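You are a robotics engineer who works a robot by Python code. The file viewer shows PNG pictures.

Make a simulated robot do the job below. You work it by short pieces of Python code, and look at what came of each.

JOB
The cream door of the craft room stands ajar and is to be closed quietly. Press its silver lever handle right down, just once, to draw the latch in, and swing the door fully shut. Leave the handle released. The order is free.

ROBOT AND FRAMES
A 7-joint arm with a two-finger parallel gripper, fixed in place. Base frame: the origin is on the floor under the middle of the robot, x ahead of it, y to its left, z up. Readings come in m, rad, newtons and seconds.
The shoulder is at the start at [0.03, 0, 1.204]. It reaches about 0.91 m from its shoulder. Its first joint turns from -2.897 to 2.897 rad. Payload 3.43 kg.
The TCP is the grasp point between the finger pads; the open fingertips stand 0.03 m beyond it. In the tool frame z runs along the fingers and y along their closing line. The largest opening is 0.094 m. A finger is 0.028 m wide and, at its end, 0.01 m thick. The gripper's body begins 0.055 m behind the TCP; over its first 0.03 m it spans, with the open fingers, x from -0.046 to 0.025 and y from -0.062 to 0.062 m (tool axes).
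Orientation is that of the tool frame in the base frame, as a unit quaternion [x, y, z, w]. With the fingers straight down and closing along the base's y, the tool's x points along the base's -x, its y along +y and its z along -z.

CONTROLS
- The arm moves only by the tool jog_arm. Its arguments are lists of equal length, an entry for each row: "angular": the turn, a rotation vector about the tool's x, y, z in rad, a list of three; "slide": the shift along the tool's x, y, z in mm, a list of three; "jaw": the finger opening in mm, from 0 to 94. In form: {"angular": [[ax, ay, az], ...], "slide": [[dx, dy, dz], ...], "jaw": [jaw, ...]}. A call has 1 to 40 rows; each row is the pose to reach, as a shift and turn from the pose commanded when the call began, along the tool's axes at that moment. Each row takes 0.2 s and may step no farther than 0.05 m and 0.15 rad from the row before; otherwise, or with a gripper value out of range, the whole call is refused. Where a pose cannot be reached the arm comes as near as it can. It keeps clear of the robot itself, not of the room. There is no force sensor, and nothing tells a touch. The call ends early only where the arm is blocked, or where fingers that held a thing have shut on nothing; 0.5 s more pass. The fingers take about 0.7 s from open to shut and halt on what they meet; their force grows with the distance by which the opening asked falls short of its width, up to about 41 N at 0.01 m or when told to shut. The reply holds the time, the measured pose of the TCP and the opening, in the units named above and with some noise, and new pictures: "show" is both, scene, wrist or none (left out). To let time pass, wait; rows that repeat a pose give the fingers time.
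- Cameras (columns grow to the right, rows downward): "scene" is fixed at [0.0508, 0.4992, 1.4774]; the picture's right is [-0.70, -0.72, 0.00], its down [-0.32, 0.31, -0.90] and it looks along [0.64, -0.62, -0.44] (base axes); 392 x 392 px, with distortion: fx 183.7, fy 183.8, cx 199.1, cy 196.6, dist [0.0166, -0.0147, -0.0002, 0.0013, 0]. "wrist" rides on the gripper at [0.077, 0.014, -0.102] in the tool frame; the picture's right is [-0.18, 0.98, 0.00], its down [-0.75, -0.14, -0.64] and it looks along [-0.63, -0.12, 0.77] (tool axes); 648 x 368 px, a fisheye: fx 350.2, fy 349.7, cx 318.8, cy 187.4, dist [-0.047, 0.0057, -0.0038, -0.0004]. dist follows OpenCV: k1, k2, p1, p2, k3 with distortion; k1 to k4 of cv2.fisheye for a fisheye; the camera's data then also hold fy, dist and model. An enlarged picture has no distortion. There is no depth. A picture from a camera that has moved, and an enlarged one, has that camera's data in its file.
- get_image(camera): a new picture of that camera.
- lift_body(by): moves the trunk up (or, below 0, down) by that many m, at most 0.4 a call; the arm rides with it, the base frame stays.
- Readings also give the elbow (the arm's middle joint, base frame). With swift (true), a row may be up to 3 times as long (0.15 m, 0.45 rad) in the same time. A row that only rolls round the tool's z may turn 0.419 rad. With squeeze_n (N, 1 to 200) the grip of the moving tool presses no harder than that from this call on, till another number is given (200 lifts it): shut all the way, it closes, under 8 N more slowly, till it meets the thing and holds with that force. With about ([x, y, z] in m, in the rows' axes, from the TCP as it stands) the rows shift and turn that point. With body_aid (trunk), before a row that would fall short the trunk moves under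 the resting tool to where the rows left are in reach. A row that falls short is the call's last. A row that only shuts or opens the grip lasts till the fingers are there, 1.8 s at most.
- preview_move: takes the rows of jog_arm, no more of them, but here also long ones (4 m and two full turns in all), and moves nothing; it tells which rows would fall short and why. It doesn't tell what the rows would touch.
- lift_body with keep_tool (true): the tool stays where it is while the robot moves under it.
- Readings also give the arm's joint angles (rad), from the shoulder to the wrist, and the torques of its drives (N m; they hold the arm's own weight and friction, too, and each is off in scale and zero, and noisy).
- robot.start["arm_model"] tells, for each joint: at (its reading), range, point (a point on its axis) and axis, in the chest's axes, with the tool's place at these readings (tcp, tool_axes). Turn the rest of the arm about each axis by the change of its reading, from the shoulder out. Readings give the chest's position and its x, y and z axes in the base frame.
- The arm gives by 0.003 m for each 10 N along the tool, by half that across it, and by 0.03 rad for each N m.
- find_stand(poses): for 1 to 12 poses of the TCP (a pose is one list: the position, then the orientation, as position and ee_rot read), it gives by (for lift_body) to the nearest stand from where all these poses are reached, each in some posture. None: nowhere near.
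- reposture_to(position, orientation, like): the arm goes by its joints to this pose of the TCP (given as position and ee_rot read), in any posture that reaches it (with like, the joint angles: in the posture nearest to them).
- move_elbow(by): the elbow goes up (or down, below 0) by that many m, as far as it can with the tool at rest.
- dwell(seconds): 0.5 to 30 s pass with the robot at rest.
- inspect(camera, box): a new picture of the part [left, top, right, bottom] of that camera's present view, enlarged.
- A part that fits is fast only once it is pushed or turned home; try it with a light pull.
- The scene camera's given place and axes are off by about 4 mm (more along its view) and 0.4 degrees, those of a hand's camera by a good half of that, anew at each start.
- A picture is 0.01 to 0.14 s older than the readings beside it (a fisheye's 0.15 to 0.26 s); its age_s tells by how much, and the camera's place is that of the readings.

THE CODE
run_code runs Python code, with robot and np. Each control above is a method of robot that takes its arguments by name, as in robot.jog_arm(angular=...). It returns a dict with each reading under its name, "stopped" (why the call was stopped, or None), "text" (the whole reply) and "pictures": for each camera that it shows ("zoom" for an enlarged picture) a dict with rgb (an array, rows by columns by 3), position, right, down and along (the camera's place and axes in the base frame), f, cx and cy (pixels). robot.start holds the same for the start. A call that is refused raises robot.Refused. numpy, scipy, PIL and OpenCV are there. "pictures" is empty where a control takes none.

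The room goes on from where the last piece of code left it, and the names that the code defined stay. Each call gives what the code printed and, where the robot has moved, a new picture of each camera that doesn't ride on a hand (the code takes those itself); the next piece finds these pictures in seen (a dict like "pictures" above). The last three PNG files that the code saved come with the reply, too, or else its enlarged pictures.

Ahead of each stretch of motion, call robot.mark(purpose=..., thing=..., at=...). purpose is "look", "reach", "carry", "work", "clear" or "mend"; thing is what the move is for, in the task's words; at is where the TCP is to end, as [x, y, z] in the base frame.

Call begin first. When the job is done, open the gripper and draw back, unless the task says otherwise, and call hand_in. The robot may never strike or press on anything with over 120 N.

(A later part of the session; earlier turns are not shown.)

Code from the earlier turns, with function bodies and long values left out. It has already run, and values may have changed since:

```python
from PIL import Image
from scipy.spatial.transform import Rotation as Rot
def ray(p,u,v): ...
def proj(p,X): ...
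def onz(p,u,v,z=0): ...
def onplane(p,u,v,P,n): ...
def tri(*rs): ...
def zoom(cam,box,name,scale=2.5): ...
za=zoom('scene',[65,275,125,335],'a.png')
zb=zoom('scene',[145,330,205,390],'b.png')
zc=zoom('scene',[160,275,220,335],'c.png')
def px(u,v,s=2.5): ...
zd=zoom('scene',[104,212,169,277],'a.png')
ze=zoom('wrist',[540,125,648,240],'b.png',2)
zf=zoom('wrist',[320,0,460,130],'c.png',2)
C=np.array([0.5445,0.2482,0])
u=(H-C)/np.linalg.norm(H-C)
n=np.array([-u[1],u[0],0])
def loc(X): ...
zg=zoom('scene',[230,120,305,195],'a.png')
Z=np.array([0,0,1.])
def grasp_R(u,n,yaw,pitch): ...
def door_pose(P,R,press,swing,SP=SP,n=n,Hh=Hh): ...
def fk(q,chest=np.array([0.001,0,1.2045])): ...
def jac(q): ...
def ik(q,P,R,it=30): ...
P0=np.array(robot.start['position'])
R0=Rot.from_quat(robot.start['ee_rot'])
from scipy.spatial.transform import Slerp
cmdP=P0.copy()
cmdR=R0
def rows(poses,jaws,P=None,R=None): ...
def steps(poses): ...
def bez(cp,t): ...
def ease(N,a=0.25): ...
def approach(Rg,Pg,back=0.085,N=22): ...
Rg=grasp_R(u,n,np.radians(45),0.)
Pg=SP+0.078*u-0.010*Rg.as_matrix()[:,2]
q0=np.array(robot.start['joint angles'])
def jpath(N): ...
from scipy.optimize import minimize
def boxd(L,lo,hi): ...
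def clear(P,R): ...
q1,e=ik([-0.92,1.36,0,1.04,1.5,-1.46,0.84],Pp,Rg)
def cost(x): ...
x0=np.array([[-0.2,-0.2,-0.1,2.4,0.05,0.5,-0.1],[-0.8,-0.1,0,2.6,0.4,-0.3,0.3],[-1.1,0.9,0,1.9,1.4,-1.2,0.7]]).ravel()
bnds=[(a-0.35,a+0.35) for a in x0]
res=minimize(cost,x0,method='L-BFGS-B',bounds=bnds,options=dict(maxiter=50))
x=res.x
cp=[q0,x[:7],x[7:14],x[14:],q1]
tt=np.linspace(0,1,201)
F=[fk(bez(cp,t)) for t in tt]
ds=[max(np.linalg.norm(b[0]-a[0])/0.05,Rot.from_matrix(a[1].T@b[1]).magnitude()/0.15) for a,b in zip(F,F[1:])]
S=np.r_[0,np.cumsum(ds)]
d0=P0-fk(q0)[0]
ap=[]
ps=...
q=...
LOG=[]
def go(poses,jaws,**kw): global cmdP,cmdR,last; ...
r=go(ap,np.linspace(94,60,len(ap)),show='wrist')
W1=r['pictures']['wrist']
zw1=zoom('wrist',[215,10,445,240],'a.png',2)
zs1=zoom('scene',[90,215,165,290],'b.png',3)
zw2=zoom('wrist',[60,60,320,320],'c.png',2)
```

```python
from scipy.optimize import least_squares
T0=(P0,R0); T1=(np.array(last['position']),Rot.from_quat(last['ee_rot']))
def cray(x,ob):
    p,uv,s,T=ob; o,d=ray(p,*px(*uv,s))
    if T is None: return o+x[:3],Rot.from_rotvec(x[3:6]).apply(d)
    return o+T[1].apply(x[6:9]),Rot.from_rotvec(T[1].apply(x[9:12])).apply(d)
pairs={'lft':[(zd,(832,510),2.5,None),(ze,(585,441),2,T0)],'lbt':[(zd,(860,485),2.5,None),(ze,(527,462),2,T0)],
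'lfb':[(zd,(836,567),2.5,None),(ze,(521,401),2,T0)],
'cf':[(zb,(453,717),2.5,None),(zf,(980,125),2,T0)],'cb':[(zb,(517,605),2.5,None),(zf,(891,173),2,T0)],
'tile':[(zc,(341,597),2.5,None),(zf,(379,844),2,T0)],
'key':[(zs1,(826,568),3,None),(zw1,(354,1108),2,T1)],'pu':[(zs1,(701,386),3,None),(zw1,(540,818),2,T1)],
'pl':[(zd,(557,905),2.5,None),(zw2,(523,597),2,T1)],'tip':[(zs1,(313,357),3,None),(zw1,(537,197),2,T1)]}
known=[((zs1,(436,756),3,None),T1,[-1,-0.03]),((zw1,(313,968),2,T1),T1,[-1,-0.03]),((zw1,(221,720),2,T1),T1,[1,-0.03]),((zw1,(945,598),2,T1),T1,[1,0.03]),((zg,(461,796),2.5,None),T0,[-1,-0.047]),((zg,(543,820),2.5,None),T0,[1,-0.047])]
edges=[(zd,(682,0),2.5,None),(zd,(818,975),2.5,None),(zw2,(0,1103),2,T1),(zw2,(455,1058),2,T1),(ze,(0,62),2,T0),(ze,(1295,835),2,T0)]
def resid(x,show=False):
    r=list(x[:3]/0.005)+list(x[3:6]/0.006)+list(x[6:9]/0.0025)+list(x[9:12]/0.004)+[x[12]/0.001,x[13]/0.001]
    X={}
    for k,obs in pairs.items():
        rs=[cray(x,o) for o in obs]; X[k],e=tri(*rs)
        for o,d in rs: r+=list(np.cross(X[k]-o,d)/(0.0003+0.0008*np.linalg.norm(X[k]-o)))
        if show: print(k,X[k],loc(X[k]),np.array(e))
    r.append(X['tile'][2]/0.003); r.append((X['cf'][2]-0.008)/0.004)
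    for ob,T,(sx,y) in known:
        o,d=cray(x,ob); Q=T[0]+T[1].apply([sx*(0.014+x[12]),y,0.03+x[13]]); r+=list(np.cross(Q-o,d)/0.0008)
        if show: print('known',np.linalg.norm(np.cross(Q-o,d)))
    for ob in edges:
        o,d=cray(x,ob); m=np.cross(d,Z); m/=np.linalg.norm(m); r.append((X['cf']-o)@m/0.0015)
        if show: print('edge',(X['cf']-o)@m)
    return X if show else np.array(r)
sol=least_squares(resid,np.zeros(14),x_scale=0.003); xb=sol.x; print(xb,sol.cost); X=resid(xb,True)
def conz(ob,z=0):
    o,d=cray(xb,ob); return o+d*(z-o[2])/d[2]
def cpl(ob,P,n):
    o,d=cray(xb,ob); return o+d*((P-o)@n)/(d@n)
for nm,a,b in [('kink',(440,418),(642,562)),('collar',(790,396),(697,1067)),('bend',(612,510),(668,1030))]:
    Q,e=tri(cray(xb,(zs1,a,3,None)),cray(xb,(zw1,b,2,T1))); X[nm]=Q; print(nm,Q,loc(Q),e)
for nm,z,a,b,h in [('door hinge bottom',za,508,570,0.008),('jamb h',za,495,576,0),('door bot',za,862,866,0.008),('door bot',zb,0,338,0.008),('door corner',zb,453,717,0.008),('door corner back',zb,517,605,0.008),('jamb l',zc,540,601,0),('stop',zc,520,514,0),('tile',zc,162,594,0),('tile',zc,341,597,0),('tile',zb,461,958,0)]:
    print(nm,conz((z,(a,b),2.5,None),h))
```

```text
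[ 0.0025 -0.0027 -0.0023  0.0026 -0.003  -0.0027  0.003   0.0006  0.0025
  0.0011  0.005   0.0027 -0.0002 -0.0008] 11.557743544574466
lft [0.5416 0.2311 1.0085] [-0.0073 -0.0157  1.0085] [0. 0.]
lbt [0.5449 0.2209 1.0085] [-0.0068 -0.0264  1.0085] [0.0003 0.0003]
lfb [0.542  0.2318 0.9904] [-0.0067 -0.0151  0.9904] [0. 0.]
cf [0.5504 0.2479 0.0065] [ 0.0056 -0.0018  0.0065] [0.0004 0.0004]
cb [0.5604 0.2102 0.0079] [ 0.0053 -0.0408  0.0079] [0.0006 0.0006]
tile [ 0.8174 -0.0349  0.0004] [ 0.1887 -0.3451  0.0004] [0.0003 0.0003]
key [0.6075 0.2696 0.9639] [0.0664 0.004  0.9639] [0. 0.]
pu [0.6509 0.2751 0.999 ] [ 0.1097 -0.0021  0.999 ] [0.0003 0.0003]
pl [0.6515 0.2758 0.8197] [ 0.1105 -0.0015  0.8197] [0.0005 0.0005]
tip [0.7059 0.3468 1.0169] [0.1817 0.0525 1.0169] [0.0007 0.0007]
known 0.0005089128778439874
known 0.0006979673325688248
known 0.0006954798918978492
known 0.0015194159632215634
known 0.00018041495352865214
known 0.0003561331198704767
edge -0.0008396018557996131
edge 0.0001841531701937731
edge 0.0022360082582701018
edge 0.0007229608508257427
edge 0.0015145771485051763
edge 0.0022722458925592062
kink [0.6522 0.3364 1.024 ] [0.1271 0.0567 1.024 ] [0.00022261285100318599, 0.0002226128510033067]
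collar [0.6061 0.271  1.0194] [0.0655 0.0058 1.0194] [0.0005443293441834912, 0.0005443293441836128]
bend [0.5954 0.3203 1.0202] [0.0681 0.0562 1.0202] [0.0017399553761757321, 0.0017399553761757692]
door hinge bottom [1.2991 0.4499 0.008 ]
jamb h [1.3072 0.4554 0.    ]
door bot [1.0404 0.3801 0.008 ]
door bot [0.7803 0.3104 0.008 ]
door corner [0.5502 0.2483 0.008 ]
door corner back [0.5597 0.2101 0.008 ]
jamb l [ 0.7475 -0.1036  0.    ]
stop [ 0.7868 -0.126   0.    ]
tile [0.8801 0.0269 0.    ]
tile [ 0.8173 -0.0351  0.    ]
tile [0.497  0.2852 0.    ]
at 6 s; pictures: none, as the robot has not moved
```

```python
Cf=np.array([0.5503,0.2480,0]); Hf=np.array([1.2991,0.4499,0]); u2=(Hf-Cf)/np.linalg.norm(Hf-Cf); n2=np.array([-u2[1],u2[0],0]); print(np.degrees(np.arctan2(u2[1],u2[0])),np.linalg.norm(Hf-Cf))
SP2=C+0.0655*u+0.0555*n+1.020*Z
# hinge knuckle: its bearing from the scene camera, about 6 mm in front of the door face
hk=[cpl((za,a,2.5,None),Cf+0.005*n2,n2) for a in [(336,185),(388,312)]]; print(hk)
Hh2=Hf+0.005*n2+0.002*u2; print(Hh2)
G=C+0.1485*u+0.055*n+1.0212*Z
Rg=Rot.from_rotvec(n2*np.radians(6))*grasp_R(u2,n2,np.radians(45),0.); Pg=G-0.011*Rg.as_matrix()[:,2]
def dp(pr,sw): return door_pose(Pg,Rg,np.radians(pr),np.radians(sw),SP2,n2,Hh2)
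sl=Slerp([0,1],Rot.concatenate([cmdR,Rg]))
ins=[(cmdP+(Pg-cmdP)*s,sl(min(1,s*1.3))) for s in ease(8,0.35)]
ps=ins+[dp(*a) for a in [(15,0),(30,0),(40,0),(50,0),(45,10),(45,20),(45,30),(22,30),(0,30)]]
pv=robot.preview_move(**rows(ps,[60]*len(ps)))['text']; print(pv,Pg)
if pv.startswith('every'):
    robot.mark(purpose='reach',thing='silver lever handle',at=[float(a) for a in Pg])
    r=go(ins+[ins[-1]],list(np.linspace(60,40,8))+[0],show='wrist')
    Image.fromarray(r['pictures']['wrist']['rgb']).resize((1296,736),Image.LANCZOS).save('w.png')
    zs2=zoom('scene',[95,205,175,285],'b.png',2.5)
    zwg=zoom('wrist',[200,0,440,240],'a.png',1.5)
```

```text
15.089889601847997 0.7755417783717392
[array([1.3011, 0.4556, 0.292 ]), array([1.3007, 0.4555, 0.2053])]
[1.2997 0.4552 0.    ]
every row is in reach [0.6638 0.3459 1.022 ]
time_s: 8.3
position: [0.6642, 0.3472, 1.022]
ee_rot: [0.62, 0.392, 0.318, 0.6]
width: 0.0201
joint angles: [-0.932, 1.408, -0.356, 0.927, 1.765, -1.147, 0.663]
joint torques: [-1.17, -23.54, -3.45, -6.65, -0.78, -0.96, -0.23]
elbow: [0.2594, 0.2855, 1.2288]
joints allow a turn about the tool's z of: [2.443, -3.665]
trunk travel left (down, up): [-0.214, 0.376]
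chest position: [0.001, 0.0005, 1.203]
chest axes: [[1.0, 0.0, -0.0005], [0.0, 1.0, -0.0004], [0.0005, 0.0004, 1.0]]
stopped None err mm [ 0.4354  1.3164 -0.013 ] deg [-0.0233  0.2183  0.3043]
b.png (392, 392, 3) 2.5
a.png (648, 648, 3) 1.5
at 8 s; pictures: scene, w.png, b.png, a.png
```

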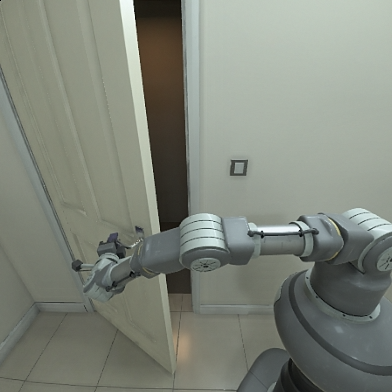

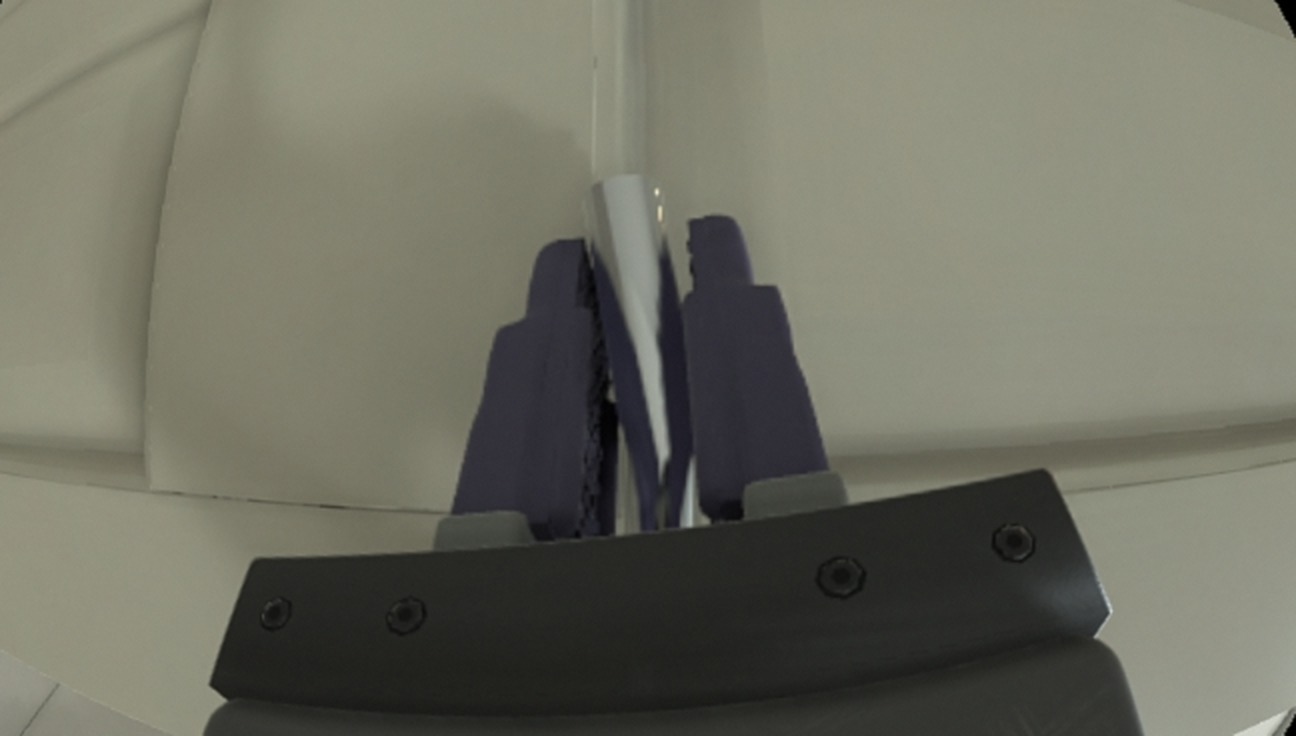

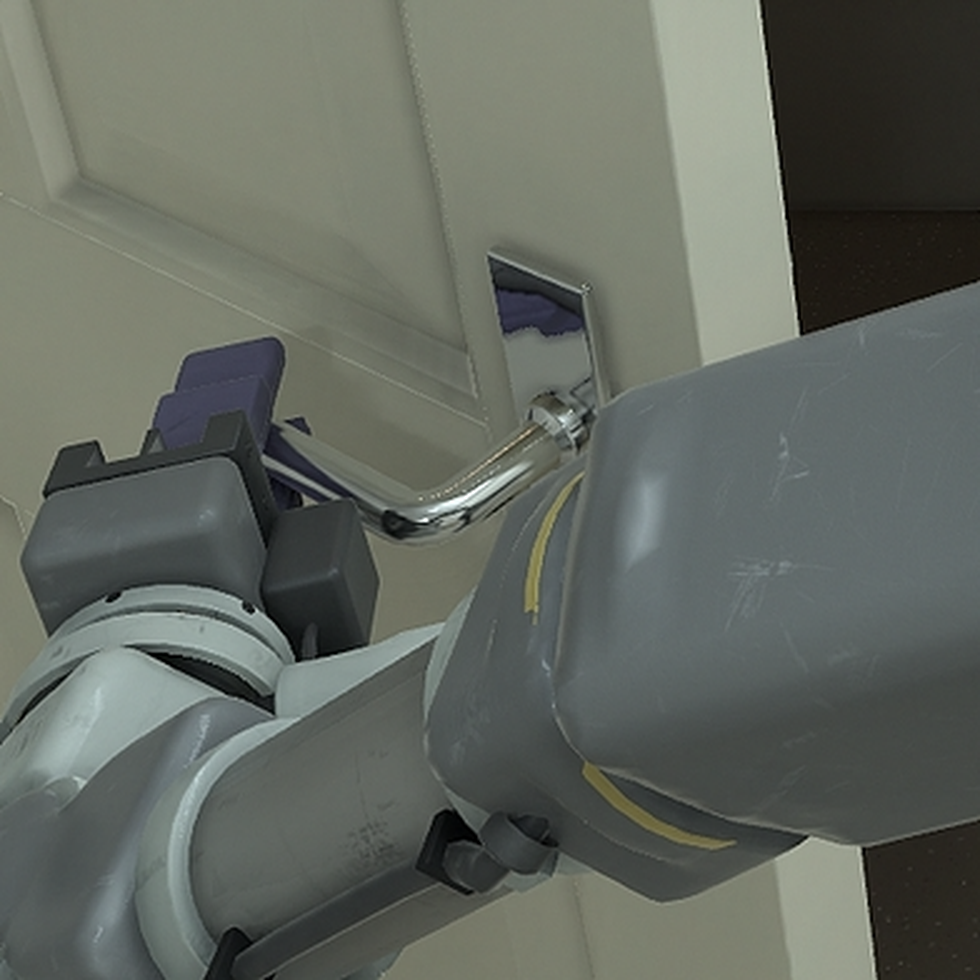

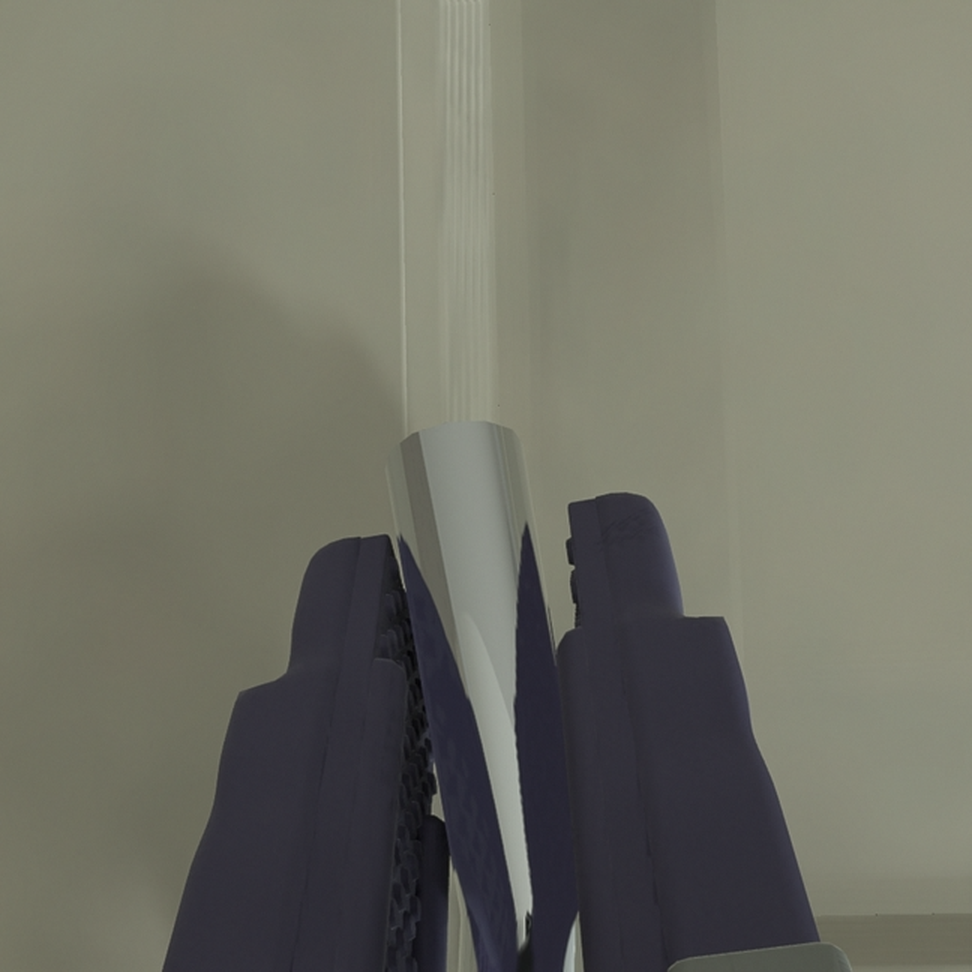

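```python
def greg(q):
    P,R,pts,axs=fk(q); cols=[]
    for pt,k in [(pts[3],3),(pts[4],4),(pts[5],5),(P-0.1*R[:,2],7)]:
        cols.append([np.cross(axs[i],pt-pts[i])[2]*9.81 if i<k else 0 for i in range(7)])
    return np.array(cols).T
data=[robot.start,LOG[0][2],LOG[1][2]]
A=np.vstack([greg(d['joint angles']) for d in data]); b=np.concatenate([d['joint torques'] for d in data])
mm=np.linalg.lstsq(A,b,rcond=None)[0]; off=(b-A@mm).reshape(3,7); print(mm,off); off=off[1:].mean(0)
def wrench(r):
    q=r['joint angles']; t=np.array(r['joint torques'])-greg(q)@mm-off
    Wt=1/np.array([1,1,.7,.7,.25,.25,.2])
    return np.linalg.lstsq(jac(q).T*Wt[:,None],t*Wt,rcond=None)[0]
def state(r,sw=0):
    P=np.array(r['position']);R=Rot.from_quat(r['ee_rot']); Rs=Rot.from_rotvec(Z*np.radians(sw))
    Wr=wrench(r); nn=Rs.apply(n2); S=Hh2+Rs.apply(SP2-Hh2)
    M=(np.cross(P-S,Wr[:3])+Wr[3:])@nn
    ang=np.degrees((Rs.inv()*R*Rg.inv()).as_rotvec()@n2)
    print('>> F(u,n,z)',np.array([Wr[:3]@Rs.apply(u2),Wr[:3]@nn,Wr[2]]),'T',Wr[3:],'M spindle %.2f'%M,'tool angle %.1f'%ang)
    return M,ang,Wr[:3]@nn
state(last)
robot.mark(purpose='work',thing='silver lever handle',at=[float(a) for a in dp(38,0)[0]])
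r=go([dp(26*s,0) for s in ease(9,0.3)],0); state(r)
zs2=zoom('scene',[95,205,175,285],'b.png',2.5)
zwp=zoom('wrist',[200,0,440,240],'a.png',1.5)
```

```text
[-3.3476  8.4471 -2.0481  1.4389] [[-0.9796  1.2062  0.6822 -0.9007  0.0607 -0.0572 -0.13  ]
 [-0.9019  0.2044 -0.1064 -0.307   0.0488  0.0794 -0.15  ]
 [-1.1717 -0.3526 -0.1305  0.1749  0.217   0.0328 -0.23  ]]
>> F(u,n,z) [-2.3767 -1.0424  1.2169] T [0.1369 0.2565 0.4084] M spindle 0.11 tool angle 0.2
time_s: 10.5
position: [0.6577, 0.3441, 0.9882]
ee_rot: [0.636, 0.53, 0.156, 0.539]
width: 0.0197
joint angles: [-0.843, 1.37, -0.185, 0.871, 1.937, -1.103, 0.147]
joint torques: [-0.57, -22.42, -0.88, -6.26, -0.14, -0.64, -0.19]
elbow: [0.2788, 0.2665, 1.2381]
joints allow a turn about the tool's z of: [2.967, -3.142]
trunk travel left (down, up): [-0.214, 0.376]
chest position: [-0.0009, 0.001, 1.2051]
chest axes: [[1.0, 0.0001, -0.0003], [-0.0001, 1.0, -0.0002], [0.0003, 0.0002, 1.0]]
stopped None err mm [ 0.438  -0.0303 -0.615 ] deg [-0.0148 -0.3087  0.4929]
>> F(u,n,z) [-3.3162 -1.1089 -0.6012] T [0.4061 0.4688 0.2052] M spindle 0.49 tool angle 25.7
b.png (392, 392, 3) 2.5
a.png (648, 648, 3) 1.5
at 10 s; pictures: scene, b.png, a.png
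```

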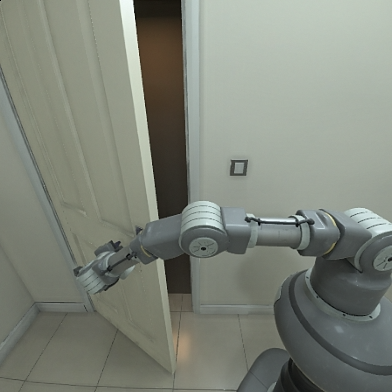

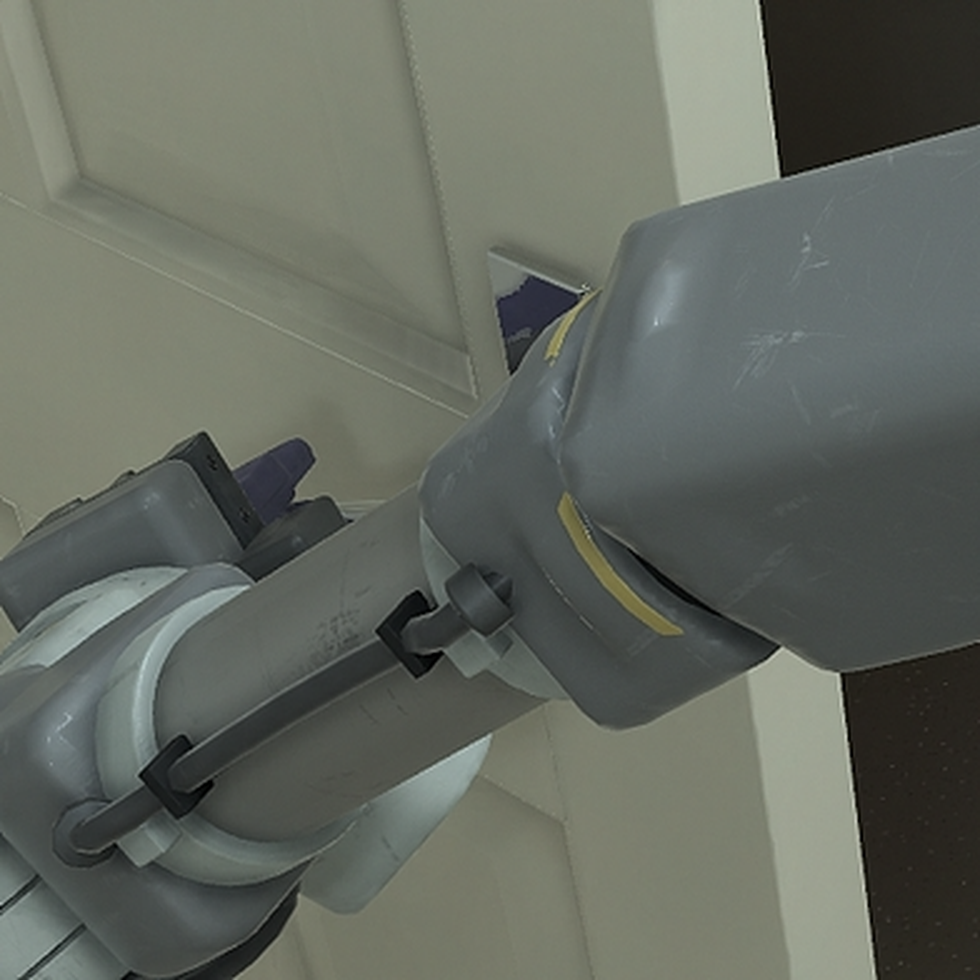

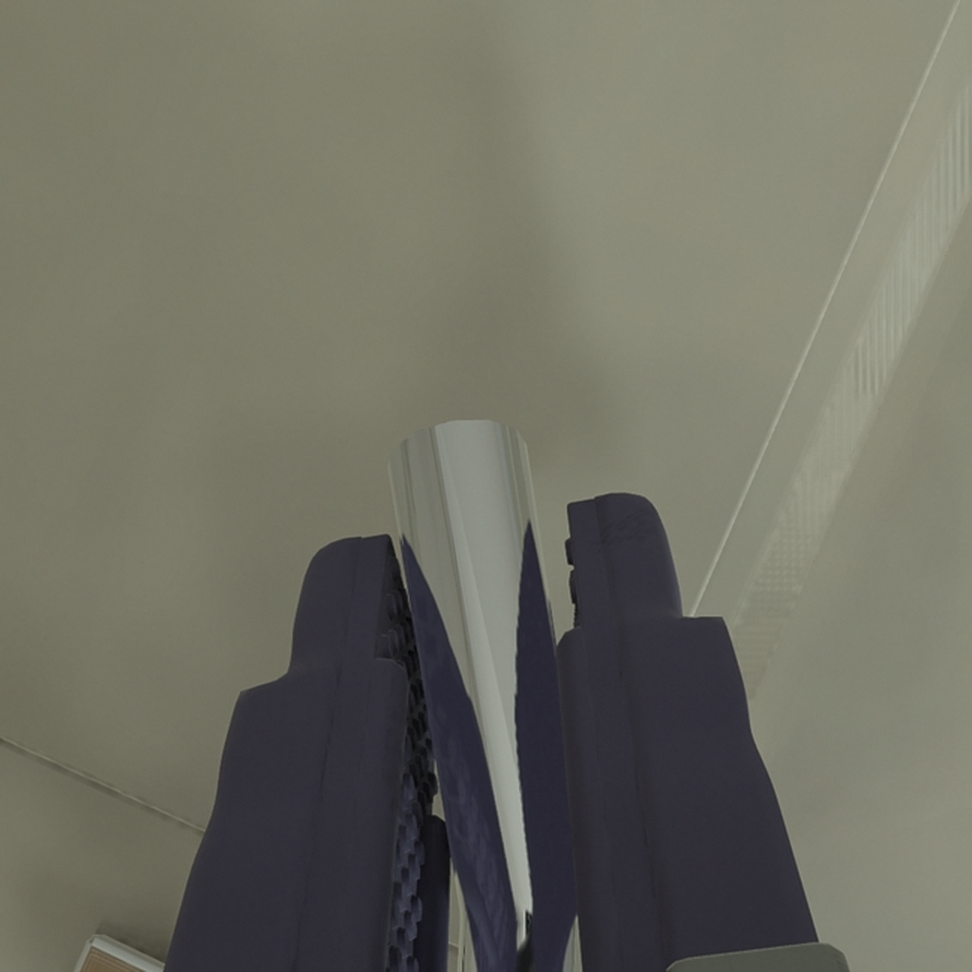

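```python
press=26
while press<46:
    r=go([dp(press+2.2,0),dp(press+4,0)],0); press+=4
    M,ang,_=state(r); print('press',press)
    if M>1.05 or r['stopped'] or press-ang>1.3: break
zwp=zoom('wrist',[200,0,440,240],'a.png',1.5)
```

```text
time_s: 11.2
position: [0.6553, 0.3452, 0.9843]
ee_rot: [0.637, 0.548, 0.129, 0.526]
width: 0.0197
joint angles: [-0.826, 1.372, -0.15, 0.846, 1.965, -1.117, 0.061]
joint torques: [-0.48, -22.76, -0.73, -6.62, -0.24, -0.58, -0.23]
elbow: [0.2787, 0.2646, 1.239]
joints allow a turn about the tool's z of: [3.142, -2.967]
trunk travel left (down, up): [-0.214, 0.376]
chest position: [-0.001, 0.001, 1.2051]
chest axes: [[1.0, 0.0001, -0.0002], [-0.0001, 1.0, -0.0002], [0.0002, 0.0002, 1.0]]
stopped None err mm [0.2995 1.6795 0.1895] deg [ 0.1005 -0.2754  0.3108]
>> F(u,n,z) [-2.09   -0.6967 -0.3865] T [0.3526 0.5364 0.0691] M spindle 0.53 tool angle 29.7
press 30
time_s: 12.2
position: [0.6523, 0.3449, 0.9799]
ee_rot: [0.636, 0.567, 0.099, 0.514]
width: 0.0197
joint angles: [-0.806, 1.379, -0.113, 0.819, 1.993, -1.141, -0.03]
joint torques: [-1.16, -21.49, 0.14, -6.74, -0.04, -0.67, -0.21]
elbow: [0.2845, 0.2575, 1.2364]
joints allow a turn about the tool's z of: [3.142, -2.967]
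trunk travel left (down, up): [-0.214, 0.376]
chest position: [-0.0008, 0.0009, 1.2051]
chest axes: [[1.0, 0.0, -0.0004], [0.0, 1.0, -0.0001], [0.0004, 0.0001, 1.0]]
stopped None err mm [-0.1276  2.0732  0.3191] deg [-0.1928 -0.0567  0.1361]
>> F(u,n,z) [ 2.6824  3.5551 -3.4752] T [-0.4327  0.5557 -1.2783] M spindle 0.76 tool angle 34.0
press 34
time_s: 13.1
position: [0.6497, 0.3425, 0.9754]
ee_rot: [0.633, 0.585, 0.075, 0.501]
width: 0.0197
joint angles: [-0.789, 1.379, -0.08, 0.805, 2.018, -1.155, -0.108]
joint torques: [-1.59, -21.9, 0.21, -6.05, -0.14, -0.69, -0.17]
elbow: [0.2903, 0.2571, 1.2369]
joints allow a turn about the tool's z of: [3.316, -2.793]
trunk travel left (down, up): [-0.214, 0.376]
chest position: [-0.0008, 0.0009, 1.2051]
chest axes: [[1.0, 0.0, -0.0005], [0.0, 1.0, -0.0002], [0.0005, 0.0002, 1.0]]
stopped None err mm [0.1441 0.4475 0.1519] deg [-0.1272 -0.293   0.3905]
>> F(u,n,z) [-5.429  -0.2588 -1.1309] T [0.3277 0.0823 0.3437] M spindle 0.31 tool angle 37.8
press 38
time_s: 14.1
position: [0.6477, 0.3423, 0.9719]
ee_rot: [0.632, 0.601, 0.05, 0.487]
width: 0.0197
joint angles: [-0.773, 1.386, -0.051, 0.777, 2.04, -1.178, -0.188]
joint torques: [-1.44, -19.8, 1.06, -4.8, 0.61, -0.82, -0.24]
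elbow: [0.2916, 0.2523, 1.2342]
joints allow a turn about the tool's z of: [3.316, -2.793]
trunk travel left (down, up): [-0.214, 0.376]
chest position: [-0.0007, 0.001, 1.2051]
chest axes: [[1.0, 0.0, -0.0005], [0.0, 1.0, -0.0002], [0.0005, 0.0002, 1.0]]
stopped None err mm [1.3006 1.0986 0.7666] deg [ 0.0814 -0.4863  0.3111]
>> F(u,n,z) [-6.4859 -0.3969 -3.5406] T [0.3107 0.3624 0.1188] M spindle 0.79 tool angle 41.5
press 42
time_s: 15.0
position: [0.6468, 0.3415, 0.9729]
ee_rot: [0.629, 0.616, 0.024, 0.474]
width: 0.0198
joint angles: [-0.757, 1.398, -0.017, 0.728, 2.066, -1.213, -0.279]
joint torques: [-3.37, -14.76, 3.8, -1.74, 2.52, -0.93, -0.35]
elbow: [0.2959, 0.2512, 1.23]
joints allow a turn about the tool's z of: [3.491, -2.618]
trunk travel left (down, up): [-0.214, 0.376]
chest position: [-0.0006, 0.0007, 1.2052]
chest axes: [[1.0, -0.0002, -0.0005], [0.0002, 1.0, 0.0001], [0.0005, -0.0001, 1.0]]
stopped None err mm [3.8265 1.2223 5.6432] deg [ 0.0377 -0.7457  0.2352]
>> F(u,n,z) [-12.3228   0.9978  -9.1655] T [0.4834 0.7411 0.0939] M spindle 1.70 tool angle 45.3
press 46
a.png (648, 648, 3) 1.5
at 15 s; pictures: scene, a.png
```

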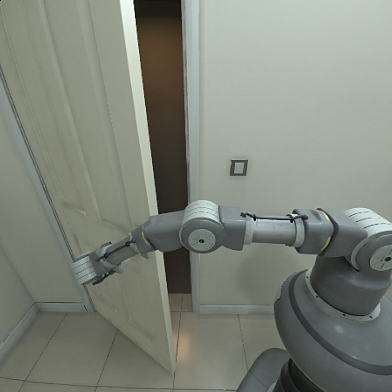

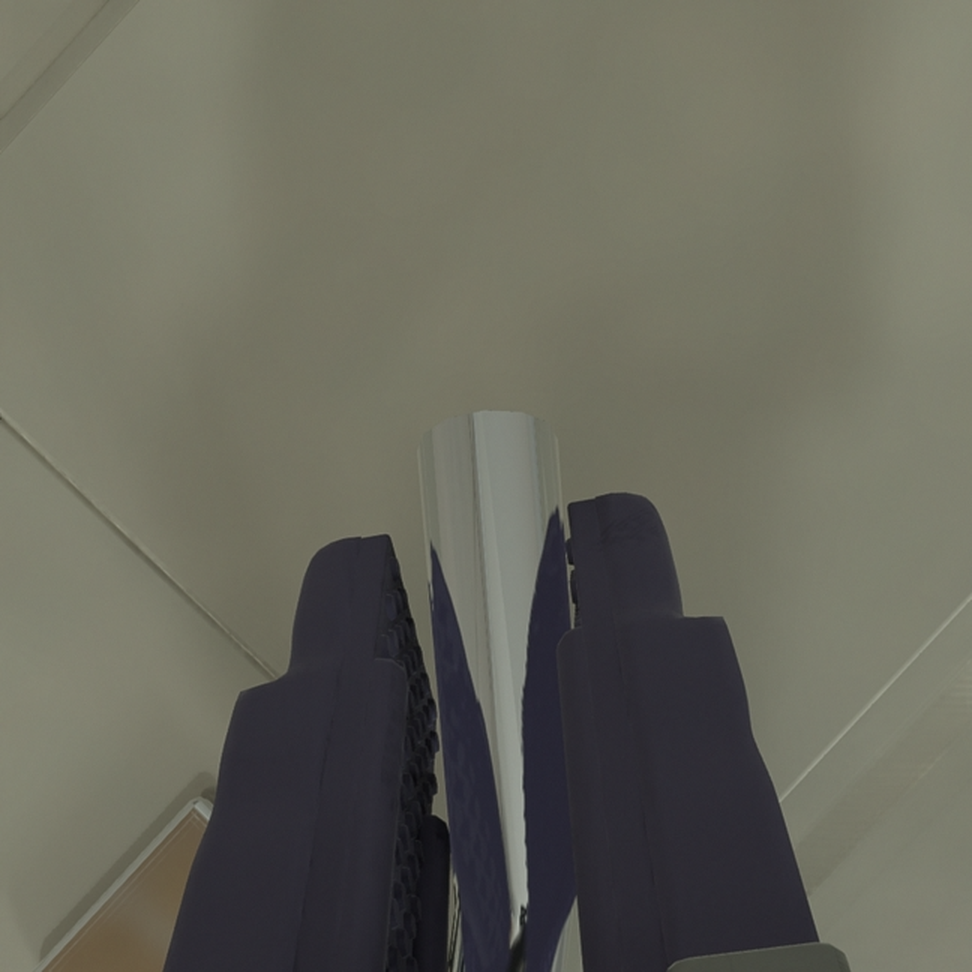

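```python
ss=ease(24,0.28); press=44.5
ps=[dp(46-1.5*min(1,s*4),27.5*s) for s in ss]
pv=robot.preview_move(**rows(ps+[dp(44.5,31),dp(30,31),dp(15,31),dp(0,31)],[0]*28))['text']; print(pv,steps(ps))
if pv.startswith('every'):
    robot.mark(purpose='work',thing='cream door',at=[float(a) for a in dp(press,30)[0]])
    r=go(ps,0,show='wrist'); sw=27.5; state(r,sw)
    Image.fromarray(r['pictures']['wrist']['rgb']).resize((1296,736),Image.LANCZOS).save('w.png')
    zc2=zoom('scene',[160,275,220,335],'c.png')
    zt2=zoom('scene',[150,40,215,105],'b.png')
```

```text
every row is in reach (np.float64(0.01846857002171492), 0.028058265433746288)
time_s: 20.2
position: [0.7728, 0.0548, 0.9726]
ee_rot: [0.466, 0.744, 0.143, 0.458]
width: 0.0199
joint angles: [-0.333, 1.161, -0.276, 1.333, 0.855, -0.323, 0.517]
joint torques: [0.95, -15.43, -1.15, -2.06, 0.38, 0.45, -0.02]
elbow: [0.3626, 0.1045, 1.3158]
joints allow a turn about the tool's z of: [4.189, -6.283]
trunk travel left (down, up): [-0.214, 0.376]
chest position: [-0.0017, 0.0001, 1.2055]
chest axes: [[1.0, 0.0002, 0.0003], [-0.0002, 1.0, -0.0002], [-0.0003, 0.0002, 1.0]]
stopped None err mm [1.5298 3.8661 3.9186] deg [-0.0796 -0.3763  0.217 ]
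>> F(u,n,z) [-7.5067  1.9393 -9.2462] T [ 0.638  -0.7501  0.8646] M spindle -0.08 tool angle 44.3
c.png (392, 392, 3) 2.5
b.png (392, 392, 3) 2.5
at 20 s; pictures: scene, w.png, c.png, b.png
```

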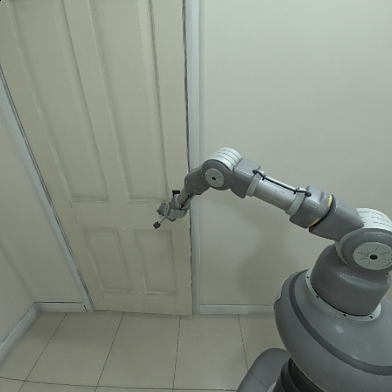

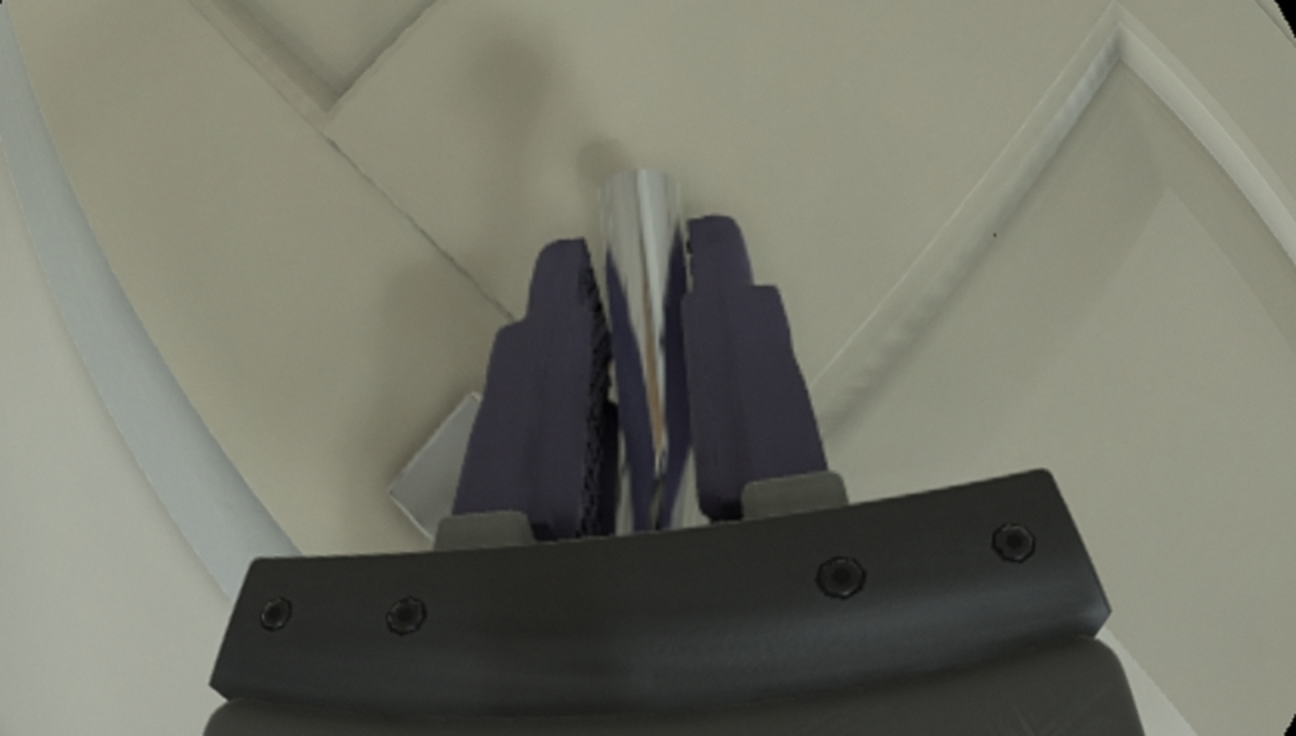

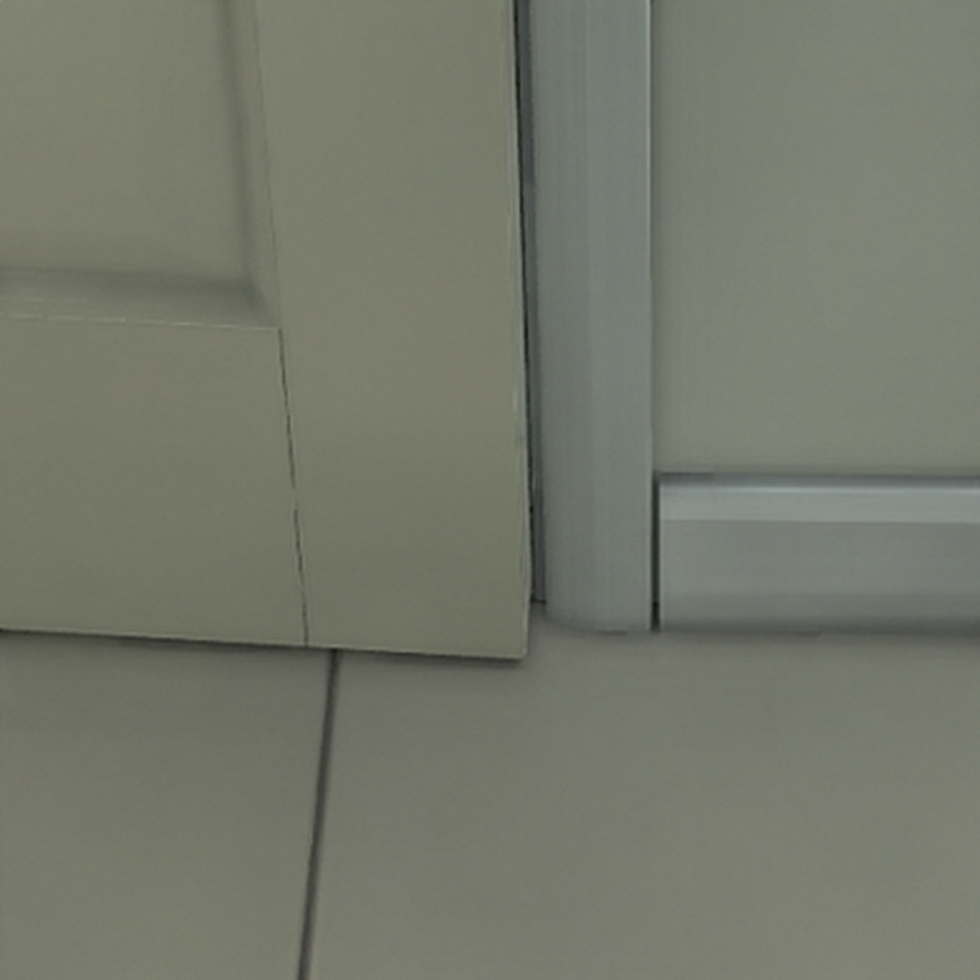

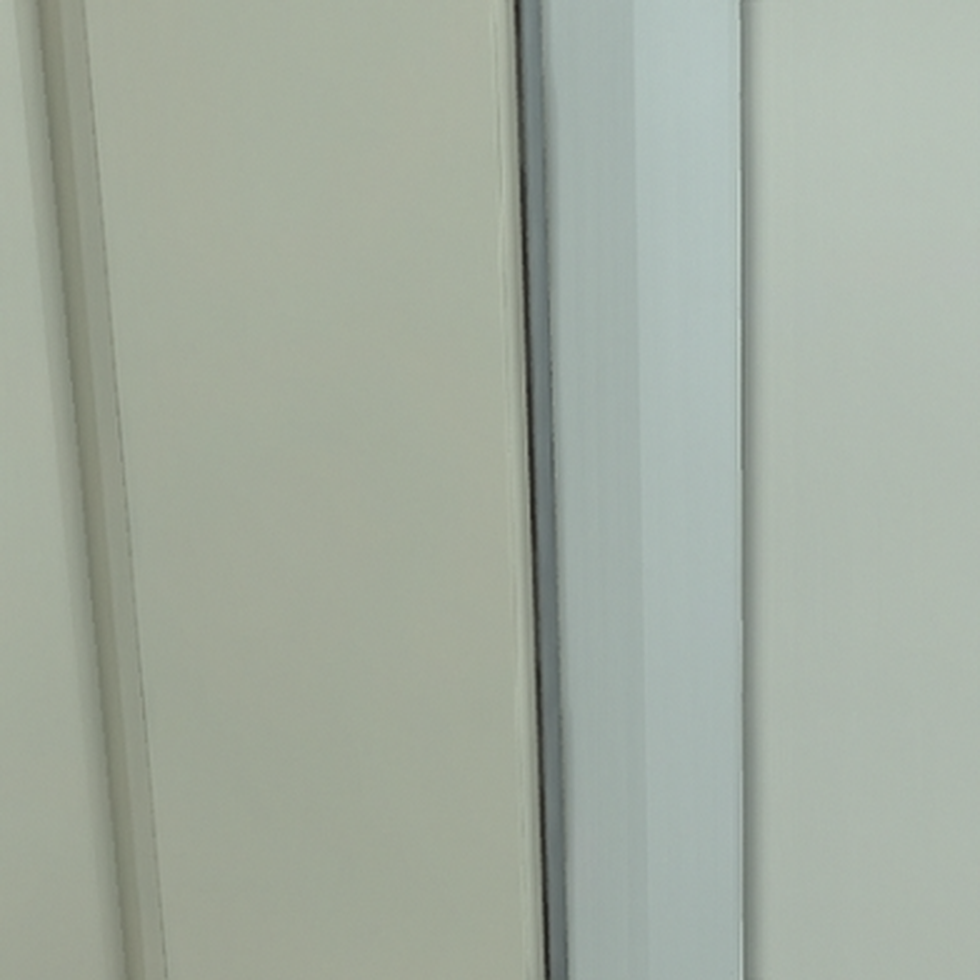

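```python
def swing_of(z,a):
    Q=conz((z,a,2.5,None),0.008); v=Q-Hh2; v0=Cf-Hh2
    return Q,np.degrees(np.arctan2(np.cross(v0,v)[2],v0[:2]@v[:2]))
print(swing_of(zc2,(525,657)))
r=go([dp(press,27.5+2.8*s) for s in ease(10,0.35)],0); sw=30.3; state(r,sw)
zc3=zoom('scene',[160,275,220,335],'c.png')
zw3=zoom('wrist',[0,60,220,280],'a.png',1.5)
```

```text
(array([ 0.729, -0.077,  0.008]), np.float64(27.54645974580837))
time_s: 22.3
position: [0.7927, 0.0308, 0.9722]
ee_rot: [0.449, 0.754, 0.154, 0.454]
width: 0.0199
joint angles: [-0.23, 1.178, -0.208, 1.265, 0.712, -0.293, 0.536]
joint torques: [2.85, -16.82, -2.68, -4.32, 0.24, -0.26, -0.03]
elbow: [0.374, 0.0777, 1.3124]
joints allow a turn about the tool's z of: [4.189, -6.283]
trunk travel left (down, up): [-0.214, 0.376]
chest position: [-0.002, 0.0004, 1.2055]
chest axes: [[1.0, 0.0004, 0.0006], [-0.0004, 1.0, -0.0005], [-0.0006, 0.0005, 1.0]]
stopped None err mm [1.0482 5.1986 3.5186] deg [ 0.0336 -0.3776  0.0421]
>> F(u,n,z) [-4.2535 -4.5413 -9.5486] T [ 0.7846 -0.8053  1.1138] M spindle -0.35 tool angle 44.2
c.png (392, 392, 3) 2.5
a.png (648, 648, 3) 1.5
at 22 s; pictures: scene, c.png, a.png
```

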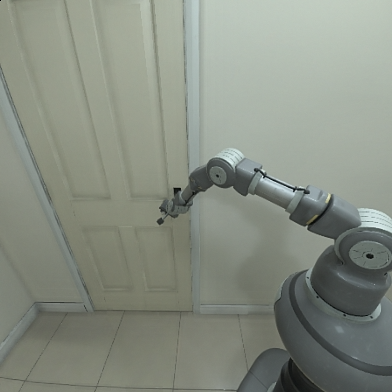

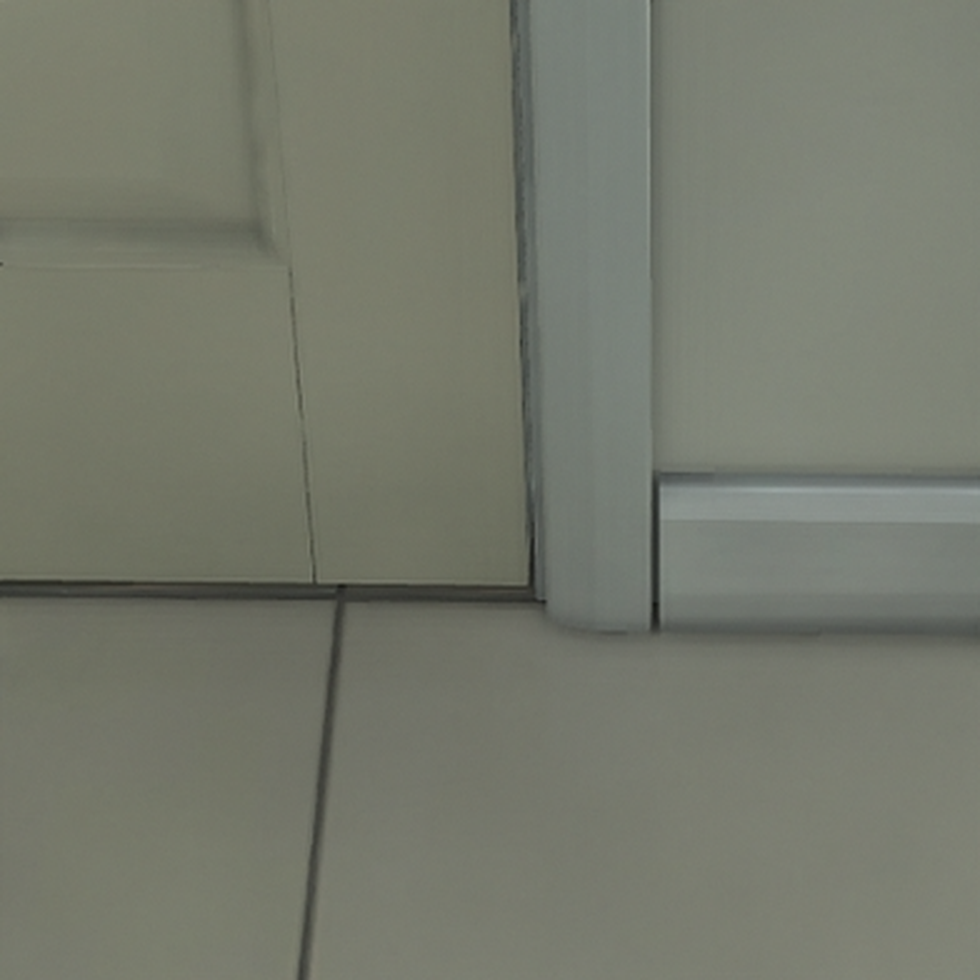

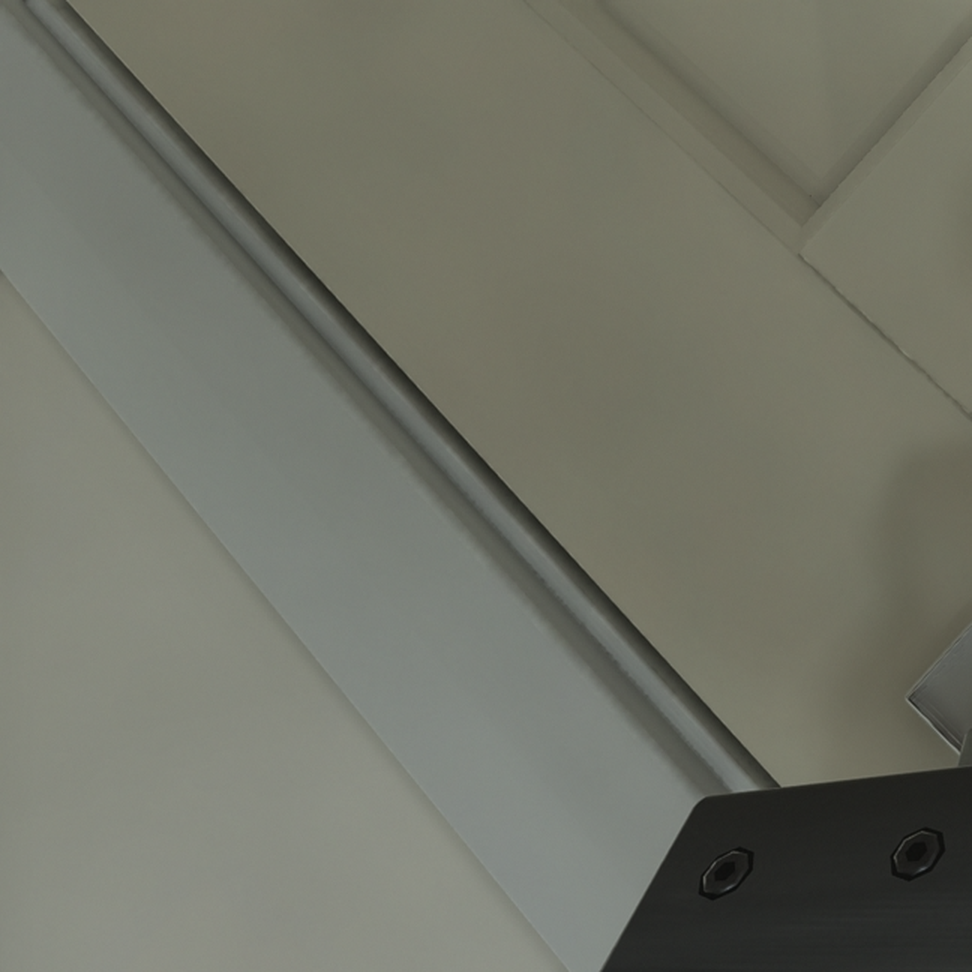

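```python
def edge_row(z):
    g=z['rgb'].astype(float).mean(2)[:,150:205].mean(1); d=-(np.diff(g)); i=215+np.argmax(d[215:238]); w_=np.maximum(d[i-1:i+2],0)
    return (np.arange(i-1,i+2)@w_)/w_.sum()+0.5
def swing_now(z):
    v=edge_row(z); return v,swing_of(z,(529,(v+0.5)*2.5))[1]
print(swing_now(zc3))
r=go([dp(press,30.45),dp(press,30.6)],0); sw=30.6; state(r,sw)
zc4=zoom('scene',[160,275,220,335],'c.png'); print(swing_now(zc4))
zw4=zoom('wrist',[0,60,220,280],'a.png',1.5)
```

```text
(np.float64(233.22064965197217), np.float64(30.115963709425724))
time_s: 23.0
position: [0.7927, 0.0308, 0.9722]
ee_rot: [0.447, 0.755, 0.154, 0.455]
width: 0.0199
joint angles: [-0.225, 1.18, -0.202, 1.264, 0.702, -0.295, 0.536]
joint torques: [5.79, -17.94, -5.09, -5.42, 0.14, -0.99, -0.34]
elbow: [0.3754, 0.0707, 1.3092]
joints allow a turn about the tool's z of: [4.189, -6.283]
trunk travel left (down, up): [-0.214, 0.376]
chest position: [-0.0006, 0.0016, 1.2041]
chest axes: [[1.0, 0.0006, 0.0012], [-0.0006, 1.0, -0.0009], [-0.0012, 0.0009, 1.0]]
stopped None err mm [-1.2083  7.8529  3.5186] deg [-0.1377 -0.4475 -0.0508]
>> F(u,n,z) [ -3.3924 -10.3597  -8.7125] T [ 0.3937 -0.4515  0.9681] M spindle 0.09 tool angle 44.3
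c.png (392, 392, 3) 2.5
(np.float64(233.22892122892125), np.float64(30.115217040637727))
a.png (648, 648, 3) 1.5
at 23 s; pictures: scene, c.png, a.png
```

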